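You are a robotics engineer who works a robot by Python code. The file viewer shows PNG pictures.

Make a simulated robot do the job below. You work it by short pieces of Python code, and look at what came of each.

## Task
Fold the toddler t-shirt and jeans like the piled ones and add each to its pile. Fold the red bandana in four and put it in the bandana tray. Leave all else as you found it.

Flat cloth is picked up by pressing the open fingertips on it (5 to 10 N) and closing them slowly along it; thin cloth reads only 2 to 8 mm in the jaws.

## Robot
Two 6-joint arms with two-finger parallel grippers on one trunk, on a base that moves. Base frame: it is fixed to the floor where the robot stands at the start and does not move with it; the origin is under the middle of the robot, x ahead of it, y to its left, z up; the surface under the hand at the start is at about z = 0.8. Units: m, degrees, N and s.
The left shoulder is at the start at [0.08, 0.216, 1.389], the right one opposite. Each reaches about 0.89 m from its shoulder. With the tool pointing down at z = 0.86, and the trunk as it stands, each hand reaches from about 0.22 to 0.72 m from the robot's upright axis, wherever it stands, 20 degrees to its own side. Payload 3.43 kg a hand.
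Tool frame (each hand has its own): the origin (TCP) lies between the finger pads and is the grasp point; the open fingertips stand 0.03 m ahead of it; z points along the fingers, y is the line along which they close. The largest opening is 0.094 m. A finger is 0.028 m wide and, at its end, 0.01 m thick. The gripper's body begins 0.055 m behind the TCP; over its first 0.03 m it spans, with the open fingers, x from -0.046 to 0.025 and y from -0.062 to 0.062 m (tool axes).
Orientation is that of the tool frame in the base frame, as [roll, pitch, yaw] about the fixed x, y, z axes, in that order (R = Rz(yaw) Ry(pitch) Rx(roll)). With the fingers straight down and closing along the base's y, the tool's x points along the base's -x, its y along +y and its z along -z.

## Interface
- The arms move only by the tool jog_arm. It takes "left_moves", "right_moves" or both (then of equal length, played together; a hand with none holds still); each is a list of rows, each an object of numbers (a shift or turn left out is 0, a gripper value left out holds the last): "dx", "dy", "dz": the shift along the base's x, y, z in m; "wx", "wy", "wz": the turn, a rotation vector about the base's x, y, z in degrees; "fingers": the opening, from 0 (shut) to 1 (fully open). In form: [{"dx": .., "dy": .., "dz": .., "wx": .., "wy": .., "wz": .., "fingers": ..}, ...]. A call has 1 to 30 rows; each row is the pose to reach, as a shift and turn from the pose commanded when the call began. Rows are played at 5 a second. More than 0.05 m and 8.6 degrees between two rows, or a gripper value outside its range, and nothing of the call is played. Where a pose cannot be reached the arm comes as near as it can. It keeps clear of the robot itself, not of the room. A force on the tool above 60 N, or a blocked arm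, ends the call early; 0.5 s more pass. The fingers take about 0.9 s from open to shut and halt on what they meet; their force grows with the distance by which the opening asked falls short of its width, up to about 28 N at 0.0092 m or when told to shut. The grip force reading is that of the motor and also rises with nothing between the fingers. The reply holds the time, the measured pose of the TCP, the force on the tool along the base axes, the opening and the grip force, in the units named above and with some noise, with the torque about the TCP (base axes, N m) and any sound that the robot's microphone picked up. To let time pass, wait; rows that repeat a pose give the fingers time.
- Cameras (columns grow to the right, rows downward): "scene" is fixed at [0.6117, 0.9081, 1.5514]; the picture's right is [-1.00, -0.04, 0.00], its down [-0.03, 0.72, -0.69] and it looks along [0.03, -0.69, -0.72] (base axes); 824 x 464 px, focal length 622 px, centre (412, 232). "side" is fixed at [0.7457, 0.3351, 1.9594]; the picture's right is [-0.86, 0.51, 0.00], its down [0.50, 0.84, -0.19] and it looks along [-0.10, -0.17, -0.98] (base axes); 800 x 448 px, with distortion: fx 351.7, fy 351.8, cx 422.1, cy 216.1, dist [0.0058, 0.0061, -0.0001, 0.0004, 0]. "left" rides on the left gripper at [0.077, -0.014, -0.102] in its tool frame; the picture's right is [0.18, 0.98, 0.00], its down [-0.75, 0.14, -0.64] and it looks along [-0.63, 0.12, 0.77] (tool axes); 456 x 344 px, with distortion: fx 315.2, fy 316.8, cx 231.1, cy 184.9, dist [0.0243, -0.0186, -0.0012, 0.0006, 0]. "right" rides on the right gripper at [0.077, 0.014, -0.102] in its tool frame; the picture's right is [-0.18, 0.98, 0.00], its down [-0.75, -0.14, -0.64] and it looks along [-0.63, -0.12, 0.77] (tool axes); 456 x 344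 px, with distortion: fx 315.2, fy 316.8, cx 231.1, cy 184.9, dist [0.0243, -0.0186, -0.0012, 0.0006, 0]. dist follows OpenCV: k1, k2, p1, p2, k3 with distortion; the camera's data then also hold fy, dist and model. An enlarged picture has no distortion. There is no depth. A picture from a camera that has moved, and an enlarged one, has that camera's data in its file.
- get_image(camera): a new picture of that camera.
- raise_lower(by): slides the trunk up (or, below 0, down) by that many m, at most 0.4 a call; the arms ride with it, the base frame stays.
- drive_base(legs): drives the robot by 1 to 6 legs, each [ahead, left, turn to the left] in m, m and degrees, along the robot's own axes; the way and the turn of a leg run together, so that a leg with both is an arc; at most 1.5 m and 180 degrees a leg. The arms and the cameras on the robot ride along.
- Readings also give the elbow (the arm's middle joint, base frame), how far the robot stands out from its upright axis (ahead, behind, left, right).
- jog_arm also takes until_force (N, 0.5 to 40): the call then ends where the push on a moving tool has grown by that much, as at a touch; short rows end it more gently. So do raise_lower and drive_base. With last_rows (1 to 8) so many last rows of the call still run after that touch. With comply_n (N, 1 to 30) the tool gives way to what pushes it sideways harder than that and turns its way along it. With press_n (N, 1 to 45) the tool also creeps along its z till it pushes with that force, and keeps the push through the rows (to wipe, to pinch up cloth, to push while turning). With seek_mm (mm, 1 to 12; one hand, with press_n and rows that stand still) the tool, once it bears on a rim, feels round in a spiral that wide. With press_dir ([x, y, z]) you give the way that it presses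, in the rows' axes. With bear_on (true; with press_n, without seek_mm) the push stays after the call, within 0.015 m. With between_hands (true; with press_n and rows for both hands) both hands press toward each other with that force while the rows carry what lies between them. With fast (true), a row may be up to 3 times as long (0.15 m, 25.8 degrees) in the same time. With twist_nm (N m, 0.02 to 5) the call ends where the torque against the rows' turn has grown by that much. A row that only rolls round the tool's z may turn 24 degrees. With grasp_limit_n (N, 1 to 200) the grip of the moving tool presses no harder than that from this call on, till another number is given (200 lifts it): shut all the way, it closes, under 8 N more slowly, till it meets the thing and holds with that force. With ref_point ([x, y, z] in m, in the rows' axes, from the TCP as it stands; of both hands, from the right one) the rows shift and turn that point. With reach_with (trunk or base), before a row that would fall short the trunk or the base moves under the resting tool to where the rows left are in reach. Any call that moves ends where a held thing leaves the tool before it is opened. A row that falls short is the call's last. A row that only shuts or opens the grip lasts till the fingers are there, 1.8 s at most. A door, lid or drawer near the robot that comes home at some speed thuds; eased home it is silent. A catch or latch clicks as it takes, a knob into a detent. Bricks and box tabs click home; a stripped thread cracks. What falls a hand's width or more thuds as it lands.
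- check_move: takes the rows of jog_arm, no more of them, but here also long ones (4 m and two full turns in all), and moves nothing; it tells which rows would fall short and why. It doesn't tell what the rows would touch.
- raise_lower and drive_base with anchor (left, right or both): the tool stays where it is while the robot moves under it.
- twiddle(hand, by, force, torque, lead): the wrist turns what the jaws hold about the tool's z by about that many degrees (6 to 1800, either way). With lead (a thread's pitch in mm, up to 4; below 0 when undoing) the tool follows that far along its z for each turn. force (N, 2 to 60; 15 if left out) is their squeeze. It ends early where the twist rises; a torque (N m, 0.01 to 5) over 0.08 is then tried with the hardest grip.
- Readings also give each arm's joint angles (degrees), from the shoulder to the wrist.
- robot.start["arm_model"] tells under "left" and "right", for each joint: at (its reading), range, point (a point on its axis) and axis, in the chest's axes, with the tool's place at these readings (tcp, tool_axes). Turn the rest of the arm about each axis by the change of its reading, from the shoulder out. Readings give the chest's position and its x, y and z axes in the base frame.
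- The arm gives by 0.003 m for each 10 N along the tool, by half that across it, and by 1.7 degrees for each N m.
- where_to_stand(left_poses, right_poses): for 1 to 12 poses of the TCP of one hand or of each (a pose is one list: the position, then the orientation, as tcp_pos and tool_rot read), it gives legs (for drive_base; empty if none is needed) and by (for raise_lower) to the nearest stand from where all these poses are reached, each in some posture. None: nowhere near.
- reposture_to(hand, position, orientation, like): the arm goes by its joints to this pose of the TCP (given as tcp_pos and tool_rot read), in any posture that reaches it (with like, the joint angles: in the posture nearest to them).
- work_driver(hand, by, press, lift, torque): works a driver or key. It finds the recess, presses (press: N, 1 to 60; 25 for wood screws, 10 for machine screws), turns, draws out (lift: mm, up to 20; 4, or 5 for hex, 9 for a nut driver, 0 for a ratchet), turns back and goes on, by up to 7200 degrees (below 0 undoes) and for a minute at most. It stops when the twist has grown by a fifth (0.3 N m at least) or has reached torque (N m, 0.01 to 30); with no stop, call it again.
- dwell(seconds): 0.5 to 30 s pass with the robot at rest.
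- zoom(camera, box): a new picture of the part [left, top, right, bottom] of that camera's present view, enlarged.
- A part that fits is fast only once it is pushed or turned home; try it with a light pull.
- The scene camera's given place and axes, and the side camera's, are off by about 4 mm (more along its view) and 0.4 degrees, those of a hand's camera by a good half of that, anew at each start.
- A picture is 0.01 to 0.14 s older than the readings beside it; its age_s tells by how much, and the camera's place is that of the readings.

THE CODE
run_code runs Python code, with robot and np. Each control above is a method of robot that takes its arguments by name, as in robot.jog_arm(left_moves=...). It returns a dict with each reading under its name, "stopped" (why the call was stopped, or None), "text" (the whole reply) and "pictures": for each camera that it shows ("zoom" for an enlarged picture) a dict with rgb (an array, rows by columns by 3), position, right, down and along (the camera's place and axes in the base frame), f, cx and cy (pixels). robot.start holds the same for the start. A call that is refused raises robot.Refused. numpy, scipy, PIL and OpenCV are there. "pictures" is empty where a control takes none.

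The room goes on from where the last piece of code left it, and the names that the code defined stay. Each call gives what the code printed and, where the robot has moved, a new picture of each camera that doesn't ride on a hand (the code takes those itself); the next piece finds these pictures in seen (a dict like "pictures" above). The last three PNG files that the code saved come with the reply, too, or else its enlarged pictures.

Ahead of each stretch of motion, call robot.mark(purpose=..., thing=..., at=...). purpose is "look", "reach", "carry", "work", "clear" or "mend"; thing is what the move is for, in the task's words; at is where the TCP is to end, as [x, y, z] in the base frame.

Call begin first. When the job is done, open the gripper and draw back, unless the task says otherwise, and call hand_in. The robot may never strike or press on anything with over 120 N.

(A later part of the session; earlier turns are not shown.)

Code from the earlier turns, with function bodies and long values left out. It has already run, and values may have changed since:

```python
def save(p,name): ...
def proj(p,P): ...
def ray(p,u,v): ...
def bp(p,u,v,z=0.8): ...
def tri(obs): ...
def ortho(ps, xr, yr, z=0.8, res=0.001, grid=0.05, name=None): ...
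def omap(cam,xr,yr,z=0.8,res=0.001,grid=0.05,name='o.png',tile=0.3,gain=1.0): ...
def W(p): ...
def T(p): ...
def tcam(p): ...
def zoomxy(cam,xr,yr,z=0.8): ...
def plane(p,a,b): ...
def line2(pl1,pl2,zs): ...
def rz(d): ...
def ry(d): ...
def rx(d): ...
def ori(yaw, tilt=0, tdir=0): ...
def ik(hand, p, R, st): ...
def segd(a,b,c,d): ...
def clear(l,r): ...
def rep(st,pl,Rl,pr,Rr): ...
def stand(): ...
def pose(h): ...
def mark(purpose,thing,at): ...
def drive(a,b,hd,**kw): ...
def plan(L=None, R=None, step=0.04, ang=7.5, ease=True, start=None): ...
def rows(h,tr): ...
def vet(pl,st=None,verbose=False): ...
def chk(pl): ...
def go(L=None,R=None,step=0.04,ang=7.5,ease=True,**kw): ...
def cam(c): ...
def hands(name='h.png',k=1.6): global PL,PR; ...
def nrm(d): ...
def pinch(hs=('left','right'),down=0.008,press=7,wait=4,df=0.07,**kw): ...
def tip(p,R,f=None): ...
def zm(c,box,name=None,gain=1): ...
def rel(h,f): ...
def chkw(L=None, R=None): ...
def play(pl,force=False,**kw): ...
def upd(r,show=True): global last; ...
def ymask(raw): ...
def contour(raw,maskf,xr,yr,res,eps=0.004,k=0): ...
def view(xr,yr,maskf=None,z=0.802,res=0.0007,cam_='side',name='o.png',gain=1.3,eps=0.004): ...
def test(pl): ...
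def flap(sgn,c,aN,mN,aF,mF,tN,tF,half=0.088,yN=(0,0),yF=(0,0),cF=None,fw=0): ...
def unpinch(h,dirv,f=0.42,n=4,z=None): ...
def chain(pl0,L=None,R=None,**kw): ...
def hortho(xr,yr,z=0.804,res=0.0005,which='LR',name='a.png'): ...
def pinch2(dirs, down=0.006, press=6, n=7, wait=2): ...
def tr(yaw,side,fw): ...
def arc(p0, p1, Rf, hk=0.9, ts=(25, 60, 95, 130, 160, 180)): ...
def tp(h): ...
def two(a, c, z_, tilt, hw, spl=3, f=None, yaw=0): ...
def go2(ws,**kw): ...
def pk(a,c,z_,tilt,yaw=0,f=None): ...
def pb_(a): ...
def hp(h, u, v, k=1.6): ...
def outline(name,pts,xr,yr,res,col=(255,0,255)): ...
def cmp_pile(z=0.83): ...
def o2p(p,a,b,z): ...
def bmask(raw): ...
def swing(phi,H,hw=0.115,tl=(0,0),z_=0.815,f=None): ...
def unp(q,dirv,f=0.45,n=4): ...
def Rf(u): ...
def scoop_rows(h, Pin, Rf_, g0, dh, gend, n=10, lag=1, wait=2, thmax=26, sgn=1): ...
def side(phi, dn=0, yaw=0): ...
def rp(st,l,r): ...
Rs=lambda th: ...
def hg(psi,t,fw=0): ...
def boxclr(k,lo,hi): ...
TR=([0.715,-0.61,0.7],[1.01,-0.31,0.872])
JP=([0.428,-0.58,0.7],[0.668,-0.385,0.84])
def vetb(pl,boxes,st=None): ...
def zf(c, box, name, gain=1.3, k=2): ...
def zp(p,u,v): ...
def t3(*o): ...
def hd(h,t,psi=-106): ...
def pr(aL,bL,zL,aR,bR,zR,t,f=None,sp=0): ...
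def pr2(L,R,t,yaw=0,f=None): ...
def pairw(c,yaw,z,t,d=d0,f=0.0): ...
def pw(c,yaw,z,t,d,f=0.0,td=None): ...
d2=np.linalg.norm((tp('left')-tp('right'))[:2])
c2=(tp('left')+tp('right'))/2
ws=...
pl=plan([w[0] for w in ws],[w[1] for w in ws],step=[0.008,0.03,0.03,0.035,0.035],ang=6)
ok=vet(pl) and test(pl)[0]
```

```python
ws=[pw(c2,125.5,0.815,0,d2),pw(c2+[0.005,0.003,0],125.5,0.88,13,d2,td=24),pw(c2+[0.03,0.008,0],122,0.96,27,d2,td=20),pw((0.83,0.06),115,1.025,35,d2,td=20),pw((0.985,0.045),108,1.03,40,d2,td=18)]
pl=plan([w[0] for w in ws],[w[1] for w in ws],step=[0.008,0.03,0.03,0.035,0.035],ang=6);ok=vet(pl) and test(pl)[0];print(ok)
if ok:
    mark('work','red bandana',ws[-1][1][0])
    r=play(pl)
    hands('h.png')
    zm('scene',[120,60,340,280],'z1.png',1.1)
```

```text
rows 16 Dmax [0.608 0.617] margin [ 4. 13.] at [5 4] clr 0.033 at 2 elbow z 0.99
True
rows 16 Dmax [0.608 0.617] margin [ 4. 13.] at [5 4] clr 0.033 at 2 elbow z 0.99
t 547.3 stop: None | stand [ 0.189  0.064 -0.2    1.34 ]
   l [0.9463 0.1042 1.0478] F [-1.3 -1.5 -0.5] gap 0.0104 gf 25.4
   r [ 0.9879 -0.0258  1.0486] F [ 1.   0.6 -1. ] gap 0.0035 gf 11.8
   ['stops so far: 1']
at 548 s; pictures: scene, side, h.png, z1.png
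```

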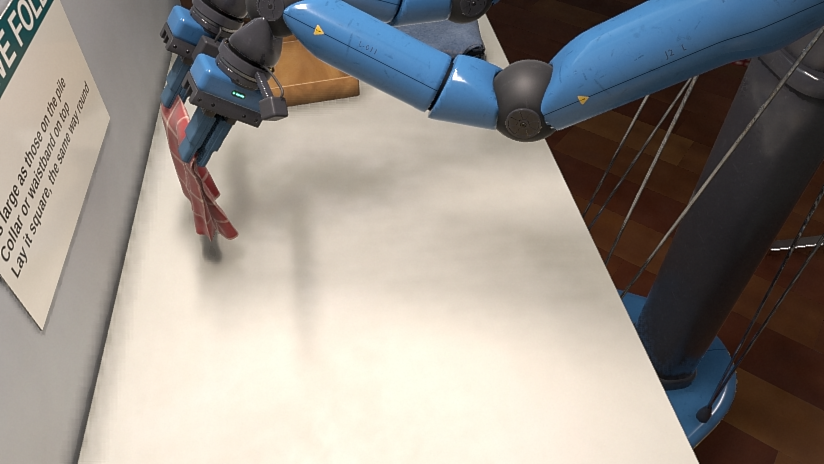

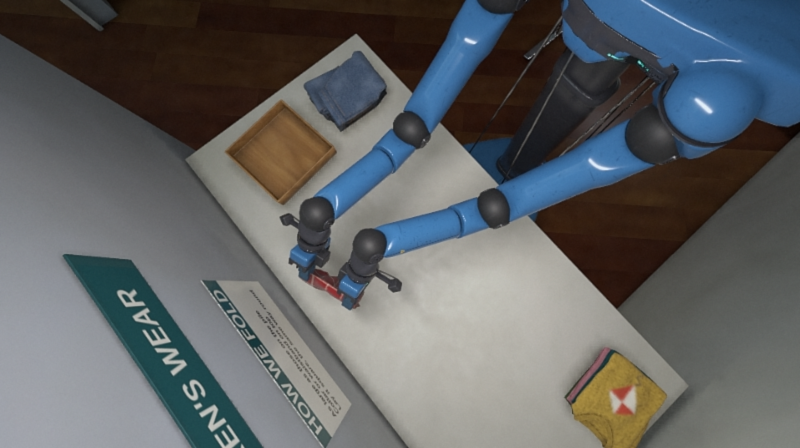

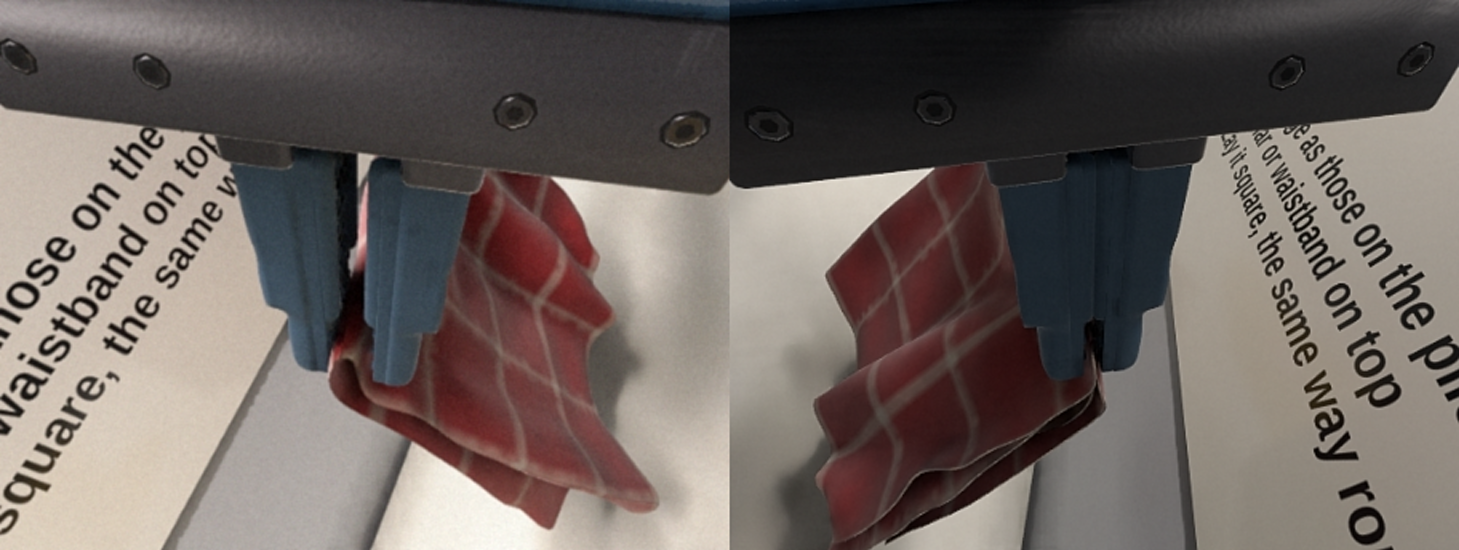

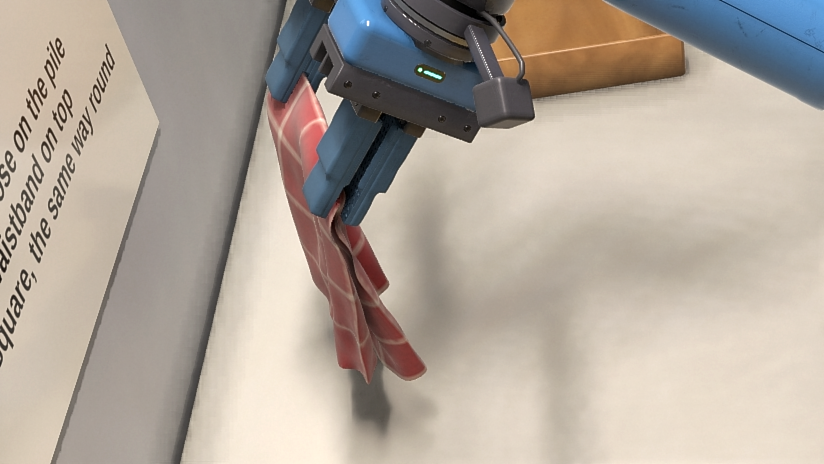

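```python
b_=zf('right',(30,205,215,344),'z1.png',2.2,2)
a_=zf('left',(230,170,456,344),'z2.png',1.5,2)
zm('scene',[165,170,260,260],'z3.png',1.3)
```

```text
at 549 s; pictures: z1.png, z2.png, z3.png
```

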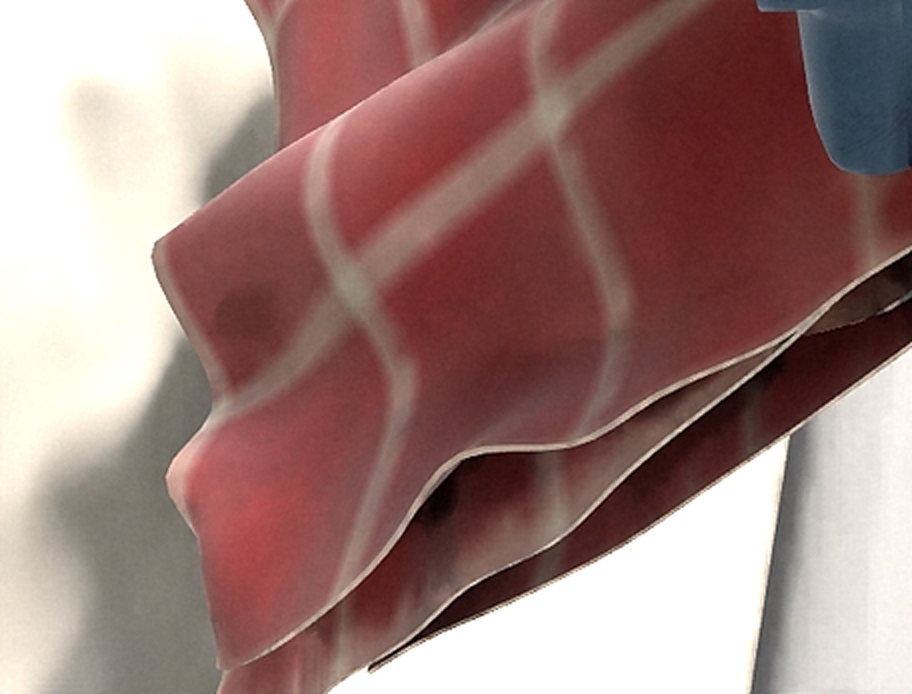

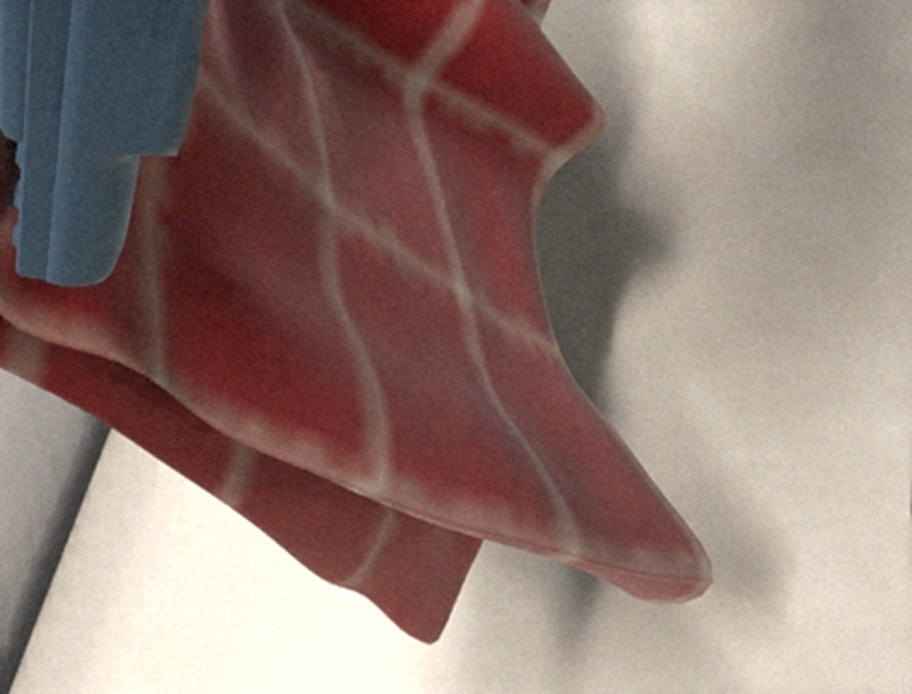

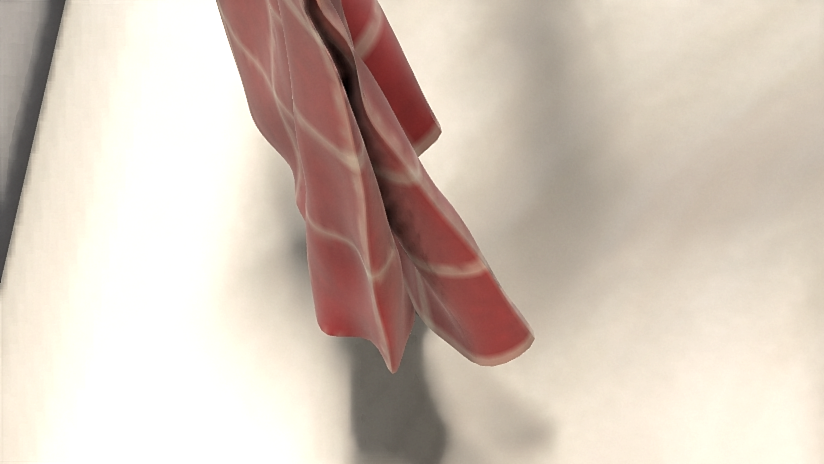

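```python
stn=(0.195,-0.27,-11,1.34);s0=stand()
def ride(p,Rm,s0,s1):
    Q=rz(s1[2]-s0[2]);return Q@(p-np.array([s0[0],s0[1],0]))+np.array([s1[0],s1[1],0]),Q@Rm
for u in (0.5,0.75,1.0):
    s1=tuple(np.array(s0)+(np.array(stn)-np.array(s0))*u)
    for h in ('left','right'):
        p,Rm=ride(*pose(h),s0,s1);k=ik(h,p,Rm,s1);print(u,h,(p+0.03*Rm[:,2]).round(3),k['el'].round(3),round(boxclr(k,*JP),3),round(boxclr(k,*TR),3))
mark('carry','red bandana',ride(*pose('right'),s0,stn)[0])
r=drive(*stn[:3])
for h in ('left','right'): print(h,tp(h))
hands('h.png')
zm('scene',[150,0,400,160],'z1.png',1.1)
zm('side',[160,70,360,230],'z2.png',1.5)
```

```text
0.5 left [ 0.968 -0.13   1.025] [ 0.548 -0.026  1.115] 0.362 0.22
0.5 right [ 0.997 -0.263  1.025] [ 0.544 -0.311  1.125] 0.236 0.147
0.75 left [ 0.968 -0.25   1.025] [ 0.553 -0.126  1.115] 0.305 0.151
0.75 right [ 0.991 -0.384  1.025] [ 0.535 -0.411  1.125] 0.227 0.141
1.0 left [ 0.965 -0.37   1.025] [ 0.557 -0.226  1.115] 0.26 0.14
1.0 right [ 0.982 -0.505  1.025] [ 0.526 -0.51   1.125] 0.227 0.141
t 552.3 stop: None | stand [  0.193  -0.27  -11.5     1.34 ]
   l [ 0.9437 -0.3782  1.0482] F [-1.1  0.1 -0.2] gap 0.0104 gf 25.9
   r [ 0.9596 -0.5137  1.048 ] F [ 1.6 -1.6 -0.6] gap 0.0035 gf 11.4
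   ['stops so far: 1']
left [ 0.9627213  -0.37574047  1.02515163]
right [ 0.97851577 -0.51129914  1.02481803]
at 554 s; pictures: scene, side, h.png, z1.png, z2.png
```

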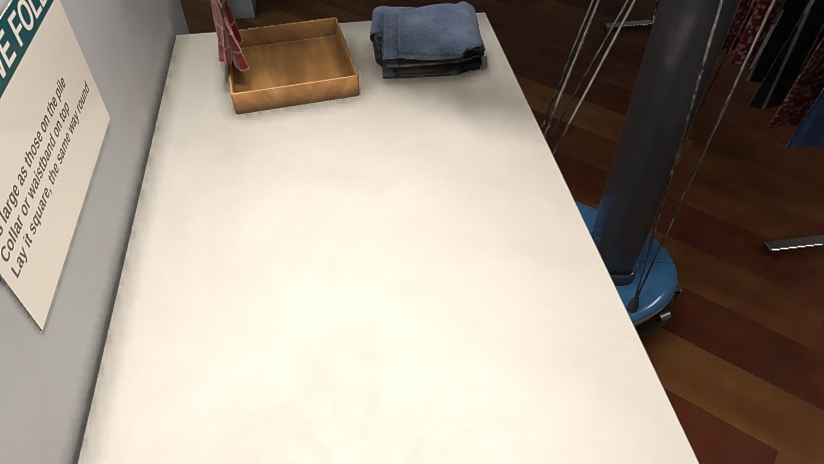

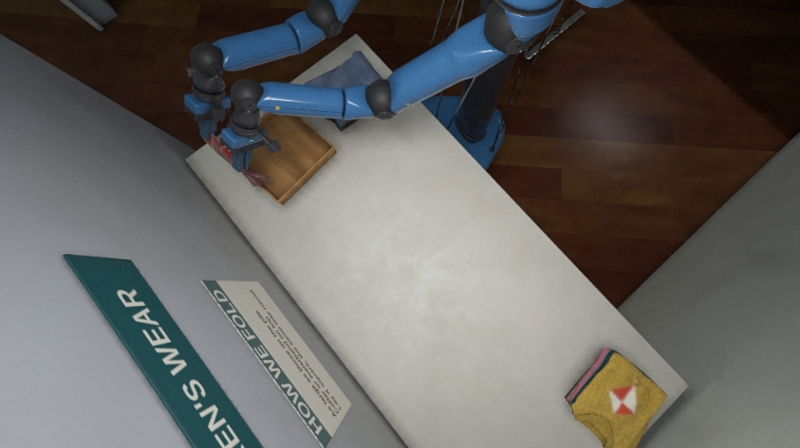

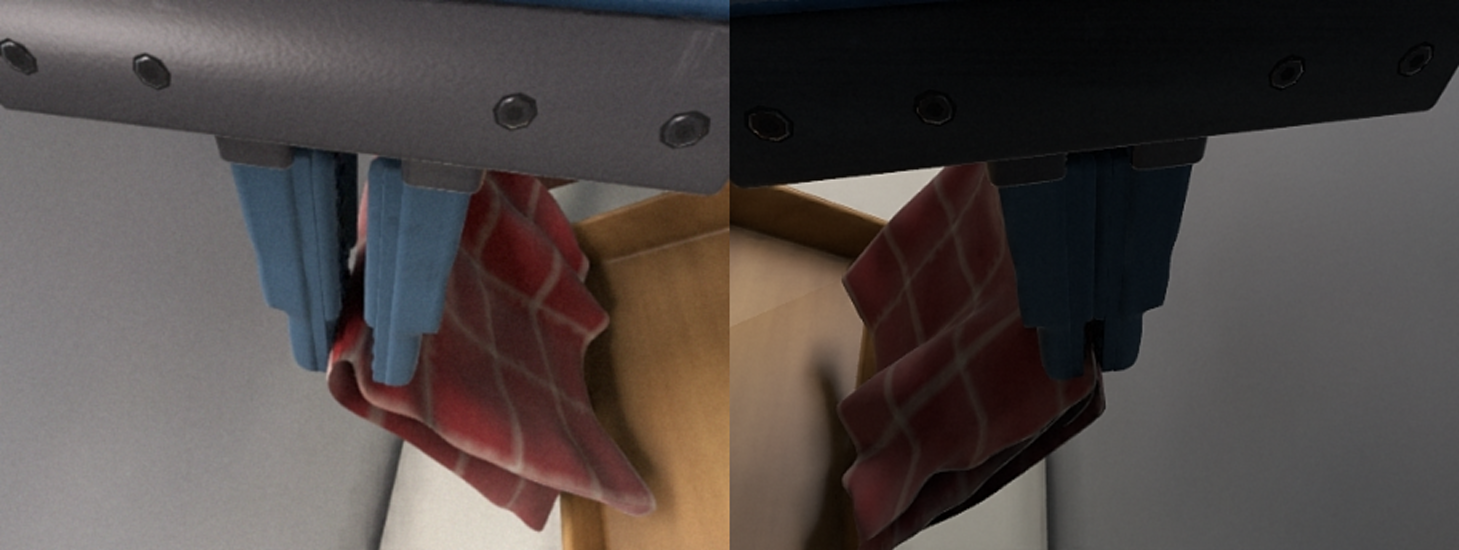

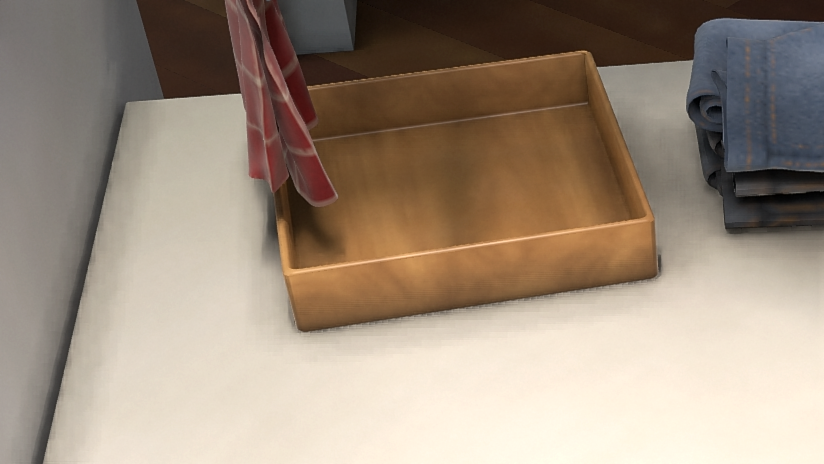

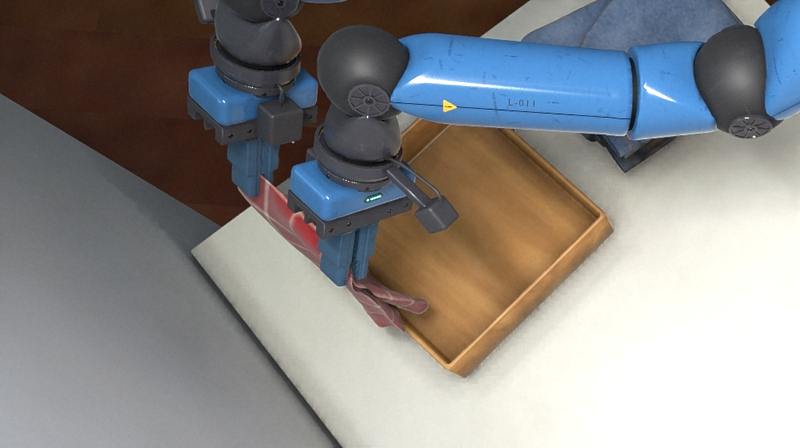

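```python
zs=zm('scene',[150,0,400,160]);zd=zm('side',[160,70,360,230])
def show(*o): 
    print(t3(*o) if False else tri(list(o)) if False else '')
def TRI(*o):
    A=np.zeros((3,3));b=np.zeros(3)
    for p,u,v in o:
        d=ray(p,u,v);d=d/np.linalg.norm(d);M=np.eye(3)-np.outer(d,d);A+=M;b+=M@np.array(p['position'])
    x=np.linalg.solve(A,b)
    return x.round(3),[round(float(np.linalg.norm(np.cross(x-np.array(p['position']),ray(p,u,v)/np.linalg.norm(ray(p,u,v))))),4) for p,u,v in o]
print('far-left rim',TRI((zs,286,274),(zd,445,369)))
print('near-left rim',TRI((zs,653,218),(zd,606,215)))
print('far-left foot',bp(zs,299,331,0.8),bp(zd,467,377,0.8))
print('near-left foot',bp(zs,657,277,0.8),bp(zd,614,230,0.8))
print('near flute corner',TRI((zs,330,203),(zd,426,306),hp('L',650,505)))
print('far half corner',TRI((zs,274,191),(zd,404,331),hp('L',542,530)))
for z in (0.84,0.845,0.85): print(z,bp(*hp('L',566,520),z),bp(*hp('L',680,188),z),bp(*hp('R',780,183),z),bp(zs,587,51,z),bp(zs,286,274,z))
```

```text
far-left rim (array([ 0.976, -0.322,  0.834]), [0.0004, 0.0004])
near-left rim (array([ 0.717, -0.345,  0.842]), [0.0011, 0.0011])
far-left foot [ 0.97270921 -0.30233147  0.8       ] [ 0.96792399 -0.31219367  0.8       ]
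near-left foot [ 0.71864727 -0.33333699  0.8       ] [ 0.71771588 -0.34301239  0.8       ]
near flute corner (array([ 0.944, -0.389,  0.847]), [0.002, 0.0032, 0.0045])
far half corner (array([ 0.978, -0.366,  0.875]), [0.0011, 0.0037, 0.0029])
0.84 [ 0.98127502 -0.37660329  0.84      ] [ 0.91685308 -0.58672102  0.84      ] [ 0.883334   -0.30547662  0.84      ] [ 0.75108774 -0.60083638  0.84      ] [ 0.97403782 -0.31310935  0.84      ]
0.845 [ 0.97909257 -0.37541355  0.845     ] [ 0.91582681 -0.58176033  0.845     ] [ 0.8835326  -0.31070178  0.845     ] [ 0.75117999 -0.59110255  0.845     ] [ 0.97256309 -0.30539778  0.845     ]
0.85 [ 0.97691013 -0.37422382  0.85      ] [ 0.91480054 -0.57679964  0.85      ] [ 0.88373121 -0.31592694  0.85      ] [ 0.75127224 -0.58136872  0.85      ] [ 0.97108835 -0.29768621  0.85      ]
at 554 s; pictures: 1159_zoom.png, 1160_zoom.png
```

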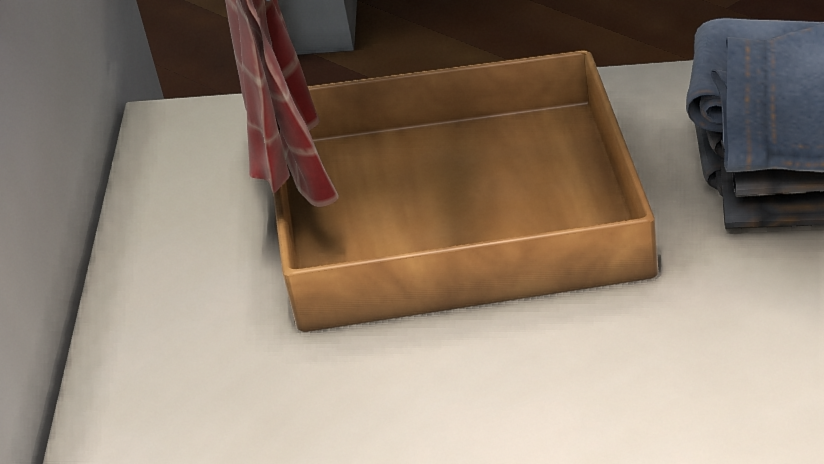

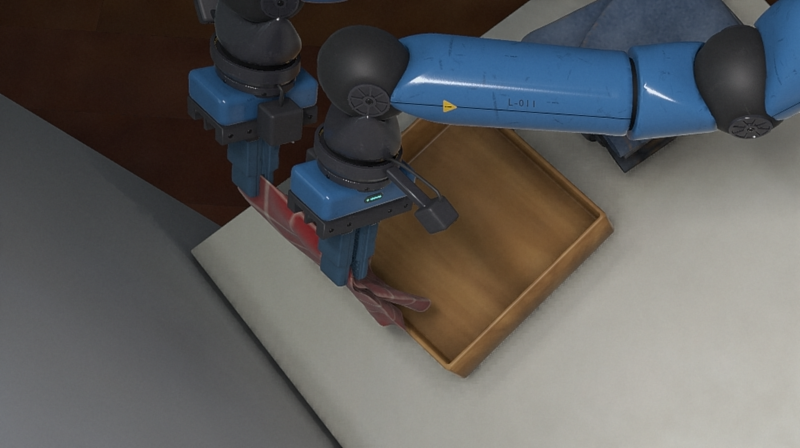

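```python
tc=np.array([0.860,-0.454]);ta=np.array([np.cos(np.radians(6.7)),np.sin(np.radians(6.7))]);ty=96.7
pts=[(0.15,1.035,44),(0.177,1.022,47),(0.177,0.992,47),(0.14,0.978,44),(0.085,0.968,38),(0.02,0.936,28),(-0.03,0.887,19),(-0.063,0.826,13)]
ws=[pw(tc+s_*ta,ty,z_,t_,d2) for s_,z_,t_ in pts]
pl=plan([w[0] for w in ws],[w[1] for w in ws],step=[0.022,0.02,0.02,0.022,0.026,0.026,0.024,0.02],ang=6);ok=vet(pl) and test(pl)[0];print(ok)
vetb(pl,dict(pile=JP))
if ok:
    mark('carry','red bandana',ws[-1][1][0])
    r=play(pl)
    hands('h.png')
    zm('scene',[190,0,390,130],'z1.png',1.2)
    zm('side',[200,80,360,220],'z2.png',1.6)
```

```text
rows 19 Dmax [0.652 0.67 ] margin [22. 26.] at [14 14] clr 0.037 at 18 elbow z 1.04
True
left [('pile', np.float64(0.066))]
right [('pile', np.float64(0.077))]
rows 19 Dmax [0.652 0.67 ] margin [22. 26.] at [14 14] clr 0.037 at 18 elbow z 1.04
t 558.6 stop: None | stand [  0.193  -0.269 -11.5     1.34 ]
   l [ 0.7831 -0.3945  0.8552] F [-0.6  0.2  0.6] gap 0.0106 gf 25.8
   r [ 0.7981 -0.5282  0.8555] F [ 0.5 -0.3  1.6] gap 0.0035 gf 12.0
   ['stops so far: 1']
at 559 s; pictures: scene, side, h.png, z1.png, z2.png
```

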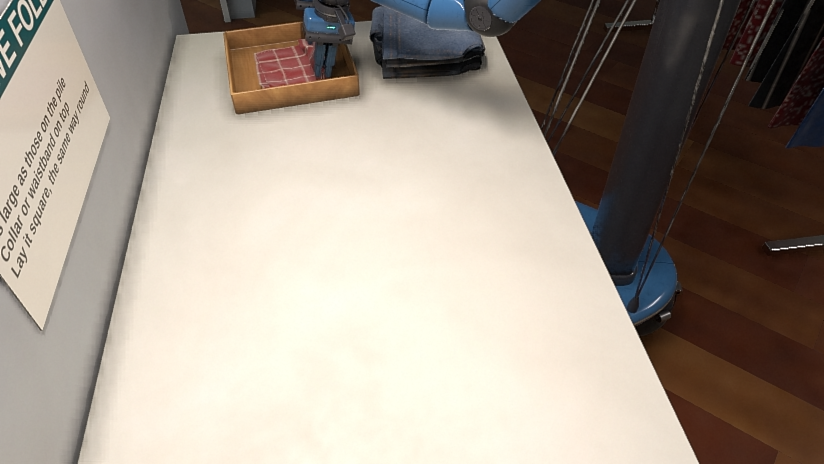

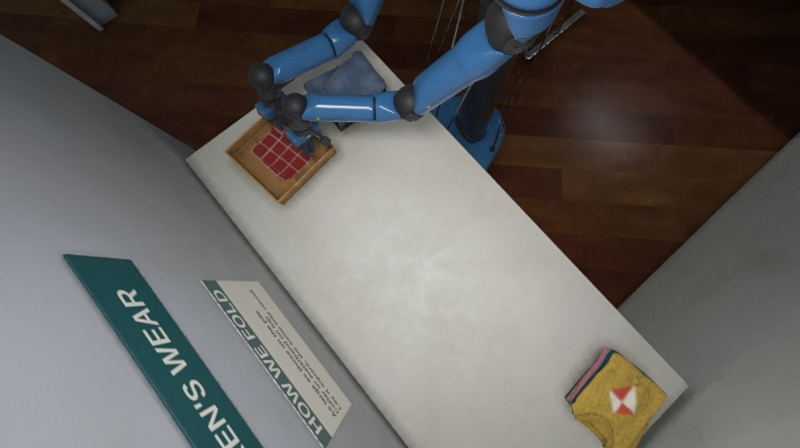

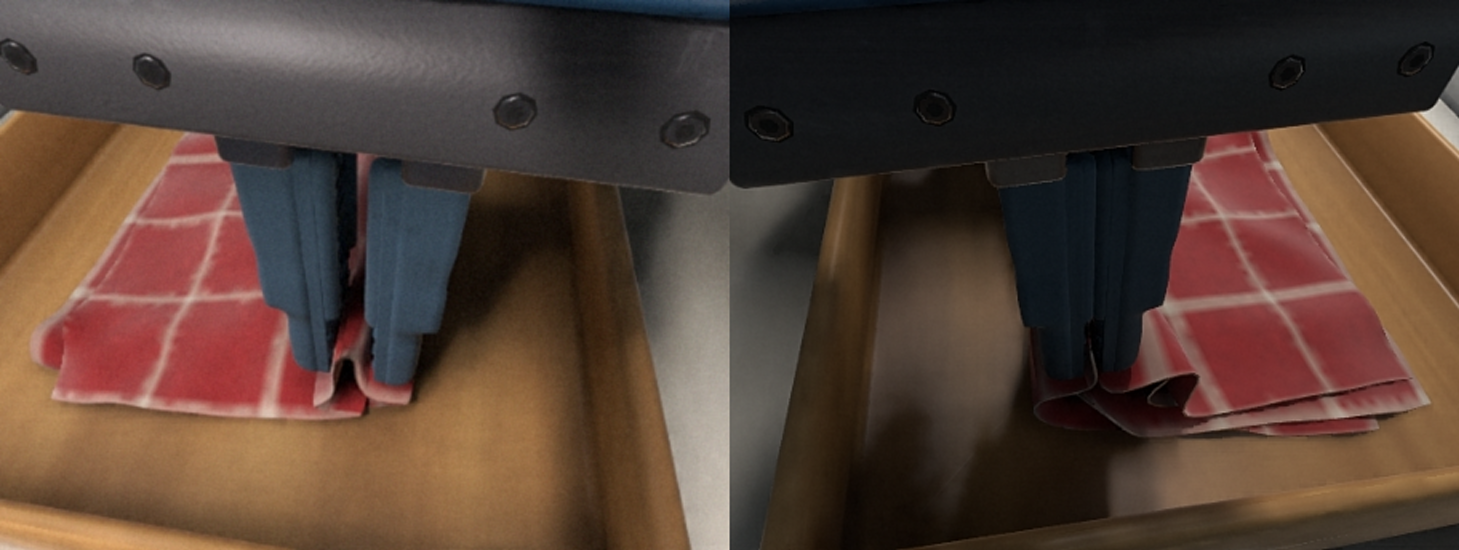

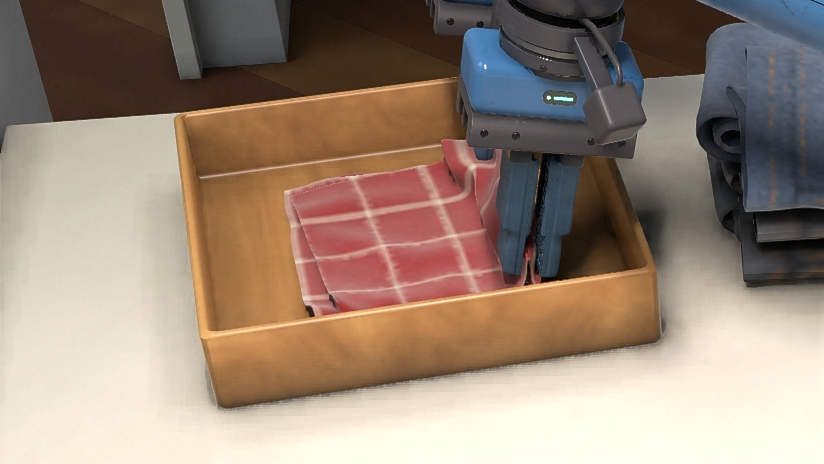

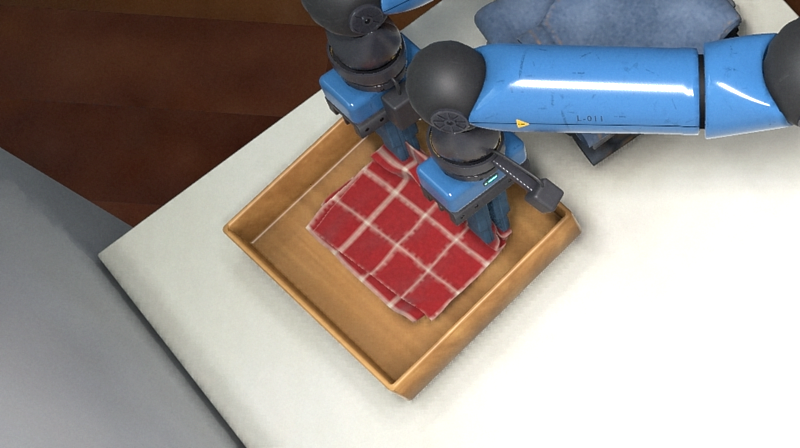

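```python
a_=zf('left',(130,170,300,298),'z1.png',1.5,2)
b_=zf('right',(165,170,335,298),'z2.png',2.2,2)
hortho([(0.72,1.0),(0.72,1.0)],[(-0.50,-0.32),(-0.60,-0.42)],0.81,0.0004)
for h in ('left','right'): print(h,tp(h),(tp(h)[:2]-tc)@ta)
```

```text
left [ 0.78979227 -0.39371444  0.82596894] -0.0626946955352421
right [ 0.80480577 -0.52732827  0.82626908] -0.0633725511894742
at 559 s; pictures: z1.png, z2.png, a.png
```

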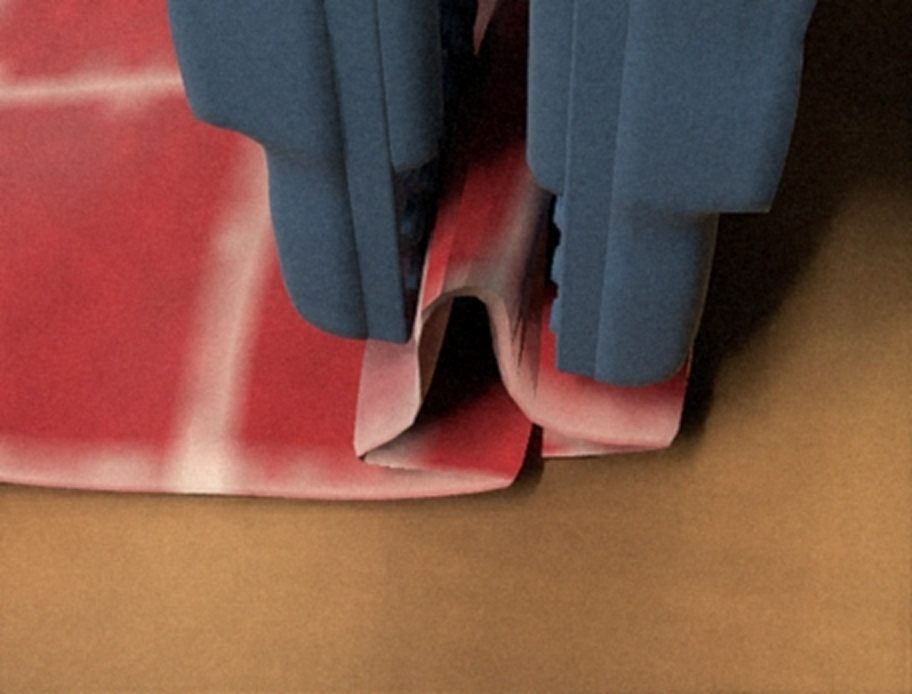

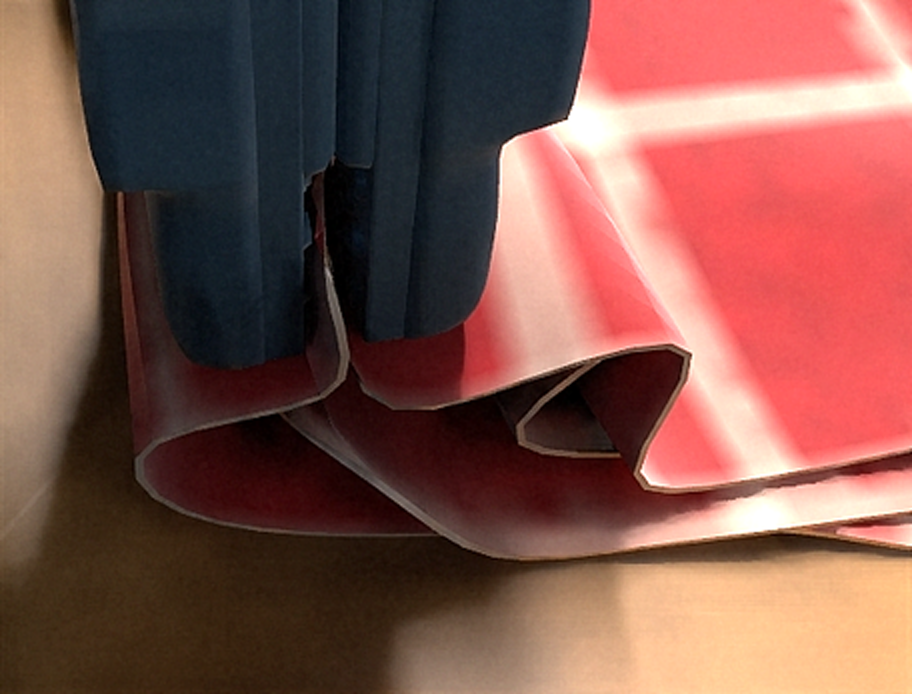

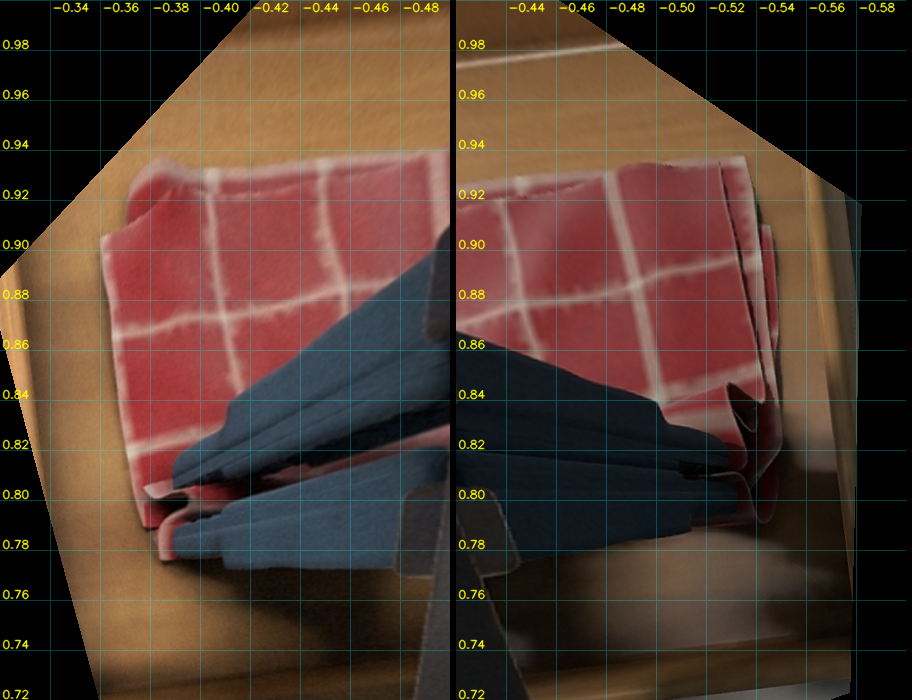

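```python
pts=[(-0.035,0.88,20),(0.035,0.965,32),(0.10,1.025,41),(0.15,1.036,45),(0.177,1.02,47),(0.175,0.992,47),(0.14,0.975,45),(0.095,0.948,40),(0.058,0.90,34),(0.02,0.862,29),(-0.02,0.838,25),(-0.066,0.829,21)]
ws=[pw(tc+s_*ta,ty,z_,t_,d2) for s_,z_,t_ in pts]
pl=plan([w[0] for w in ws],[w[1] for w in ws],step=[0.035,0.04,0.04,0.03,0.022,0.02,0.022,0.024,0.024,0.022,0.02,0.018],ang=6);ok=vet(pl) and test(pl)[0];print(ok)
vetb(pl,dict(pile=JP))
# lowest point of the gripper body and of the near finger against the near rim
for s_,z_,t_ in pts[-4:]:
    c,s=np.cos(np.radians(t_)),np.sin(np.radians(t_))
    print('body corner s,z',round(s_-0.085*s-0.062*c,3),round(z_+0.085*c-0.062*s,3),'finger at rim height',round(s_-(0.846-z_)*s/c-0.022/c,3))
```

```text
rows 26 Dmax [0.652 0.67 ] margin [24. 28.] at [2 1] clr 0.037 at 25 elbow z 1.02
True
left [('pile', np.float64(0.052))]
right [('pile', np.float64(0.062))]
body corner s,z -0.041 0.936 finger at rim height 0.068
body corner s,z -0.075 0.906 finger at rim height 0.004
body corner s,z -0.112 0.889 finger at rim height -0.048
body corner s,z -0.154 0.886 finger at rim height -0.096
at 559 s; pictures: scene, side
```

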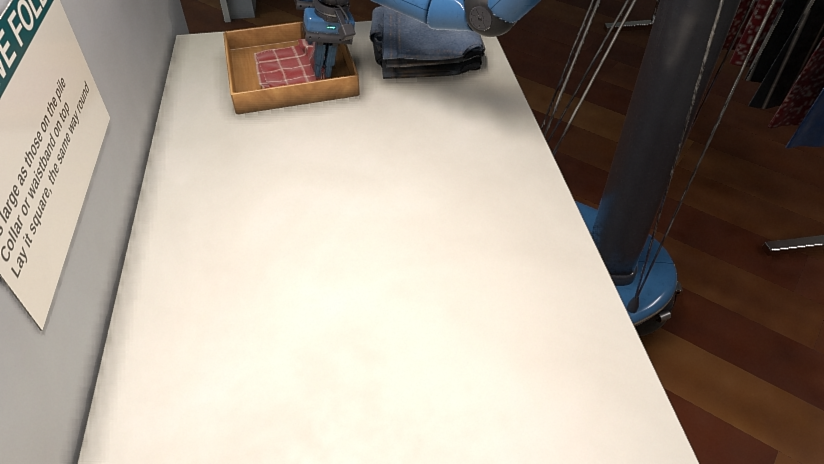

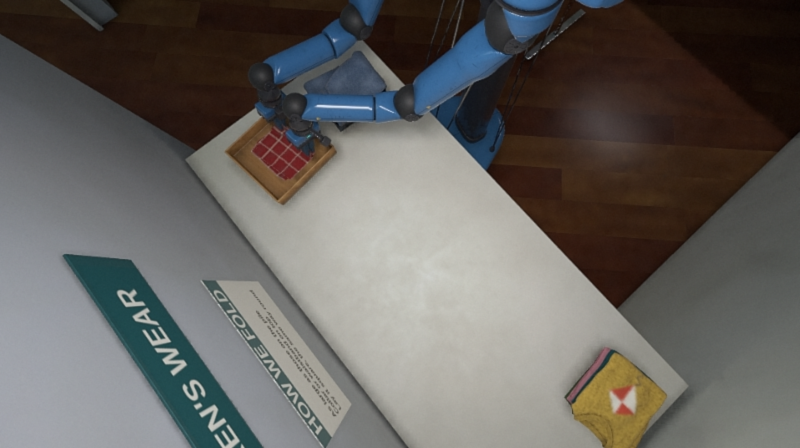

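```python
pts[-2]=(-0.02,0.839,23);pts[-1]=(-0.066,0.830,17)
ws=[pw(tc+s_*ta,ty,z_,t_,d2) for s_,z_,t_ in pts]
pl=plan([w[0] for w in ws],[w[1] for w in ws],step=[0.035,0.04,0.04,0.03,0.022,0.02,0.022,0.024,0.024,0.022,0.02,0.018],ang=6);ok=vet(pl) and test(pl)[0];print(ok)
if ok:
    mark('mend','red bandana',ws[-1][1][0])
    r=play(pl)
    hands('h.png')
    hortho([(0.72,1.0),(0.72,1.0)],[(-0.50,-0.32),(-0.60,-0.42)],0.81,0.0004)
    zm('scene',[190,0,390,130],'z1.png',1.2)
```

```text
rows 25 Dmax [0.651 0.669] margin [24. 28.] at [2 1] clr 0.037 at 24 elbow z 1.03
True
rows 25 Dmax [0.651 0.669] margin [24. 28.] at [2 1] clr 0.037 at 24 elbow z 1.03
t 564.1 stop: None | stand [  0.193  -0.269 -11.5     1.34 ]
   l [ 0.7772 -0.3953  0.8586] F [ 0.5  1.2 -0.9] gap 0.0106 gf 26.3
   r [ 0.7934 -0.5299  0.8589] F [ 2.1 -0.9  0.1] gap 0.0035 gf 11.9
   ['stops so far: 1']
at 564 s; pictures: scene, side, h.png, a.png, z1.png
```

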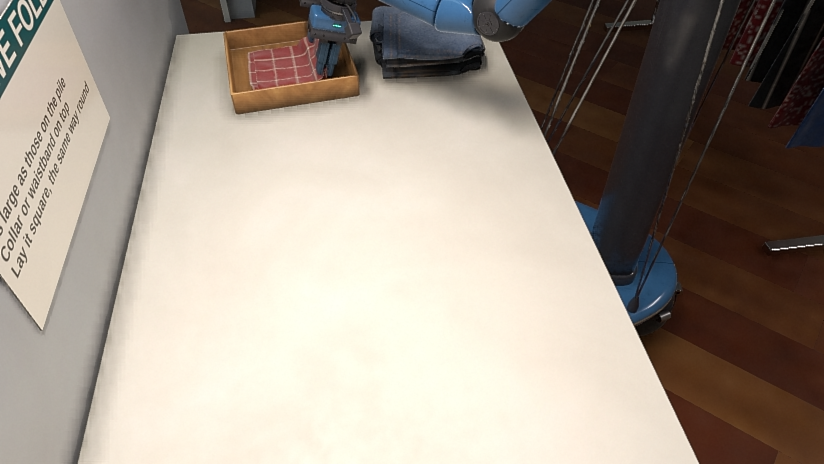

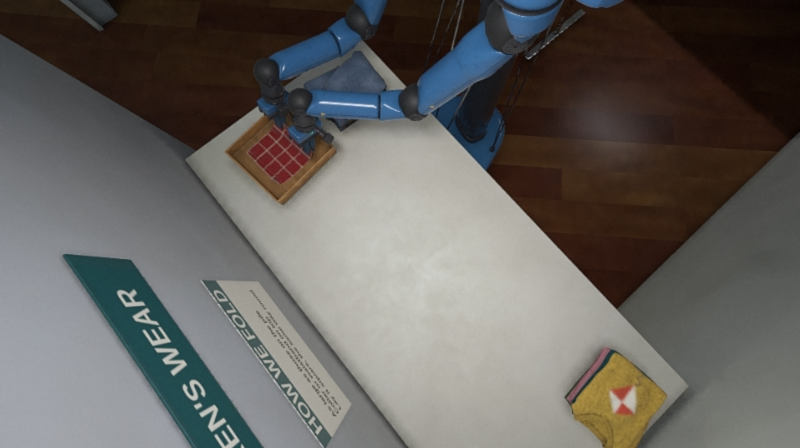

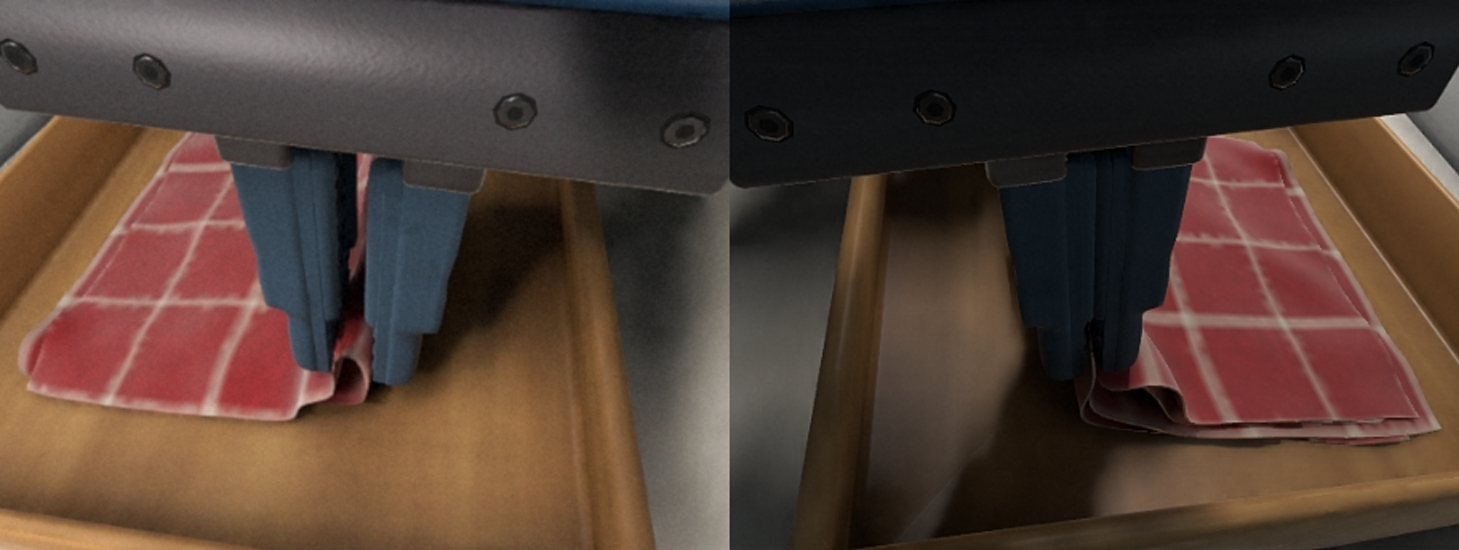

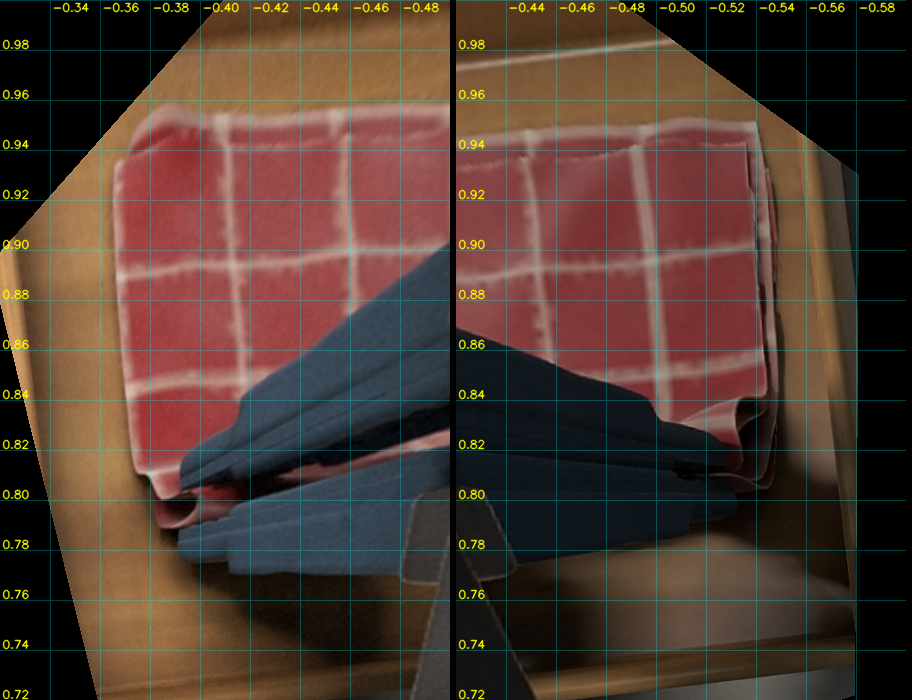

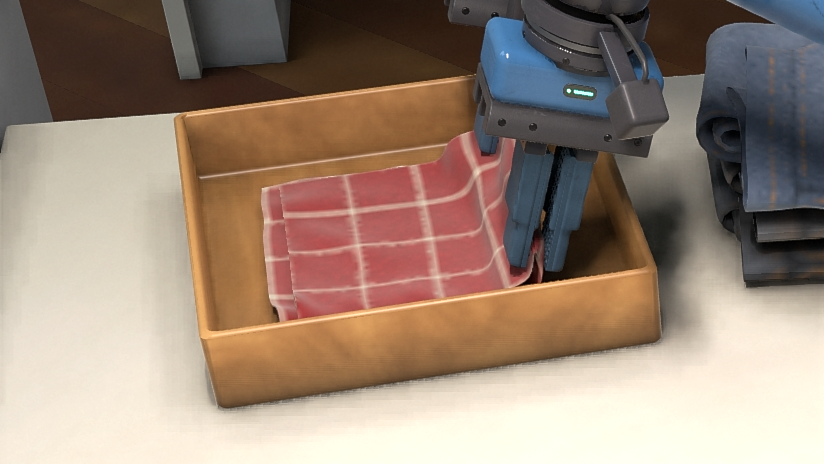

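```python
pl={'left':[],'right':[]}
for s_,z_,t_,f_ in [(-0.070,0.830,17,0.0),(-0.074,0.830,17,0.16),(-0.076,0.831,17,0.28),(-0.077,0.834,17,0.32),(-0.078,0.842,17,0.34),(-0.080,0.858,17,0.38),(-0.082,0.885,18,0.48),(-0.082,0.915,20,0.6),(-0.082,0.93,21,0.68)]:
    l,r_=pw(tc+s_*ta,ty,z_,t_,d2,f=f_);pl['left'].append(l);pl['right'].append(r_)
ok=vet(pl) and test(pl)[0];print(ok);vetb(pl,dict(pile=JP))
if ok:
    mark('clear','red bandana',pl['right'][-1][0])
    r=play(pl)
    hands('h.png')
    hortho([(0.72,1.0),(0.72,1.0)],[(-0.56,-0.32),(-0.60,-0.36)],0.812,0.0004)
    zm('scene',[190,0,390,130],'z1.png',1.2)
```

```text
rows 9 Dmax [0.592 0.579] margin [12. 16.] at [8 8] clr 0.037 at 3 elbow z 1.02
True
left [('pile', np.float64(0.056))]
right [('pile', np.float64(0.064))]
rows 9 Dmax [0.592 0.579] margin [12. 16.] at [8 8] clr 0.037 at 3 elbow z 1.02
t 566.3 stop: None | stand [  0.193  -0.269 -11.5     1.34 ]
   l [ 0.7602 -0.3972  0.9584] F [0.2 0.4 0.7] gap 0.0638 gf 0.1
   r [ 0.776  -0.5318  0.9578] F [ 1.3 -0.3 -1.1] gap 0.0634 gf 0.0
   ['stops so far: 1']
at 566 s; pictures: scene, side, h.png, a.png, z1.png
```

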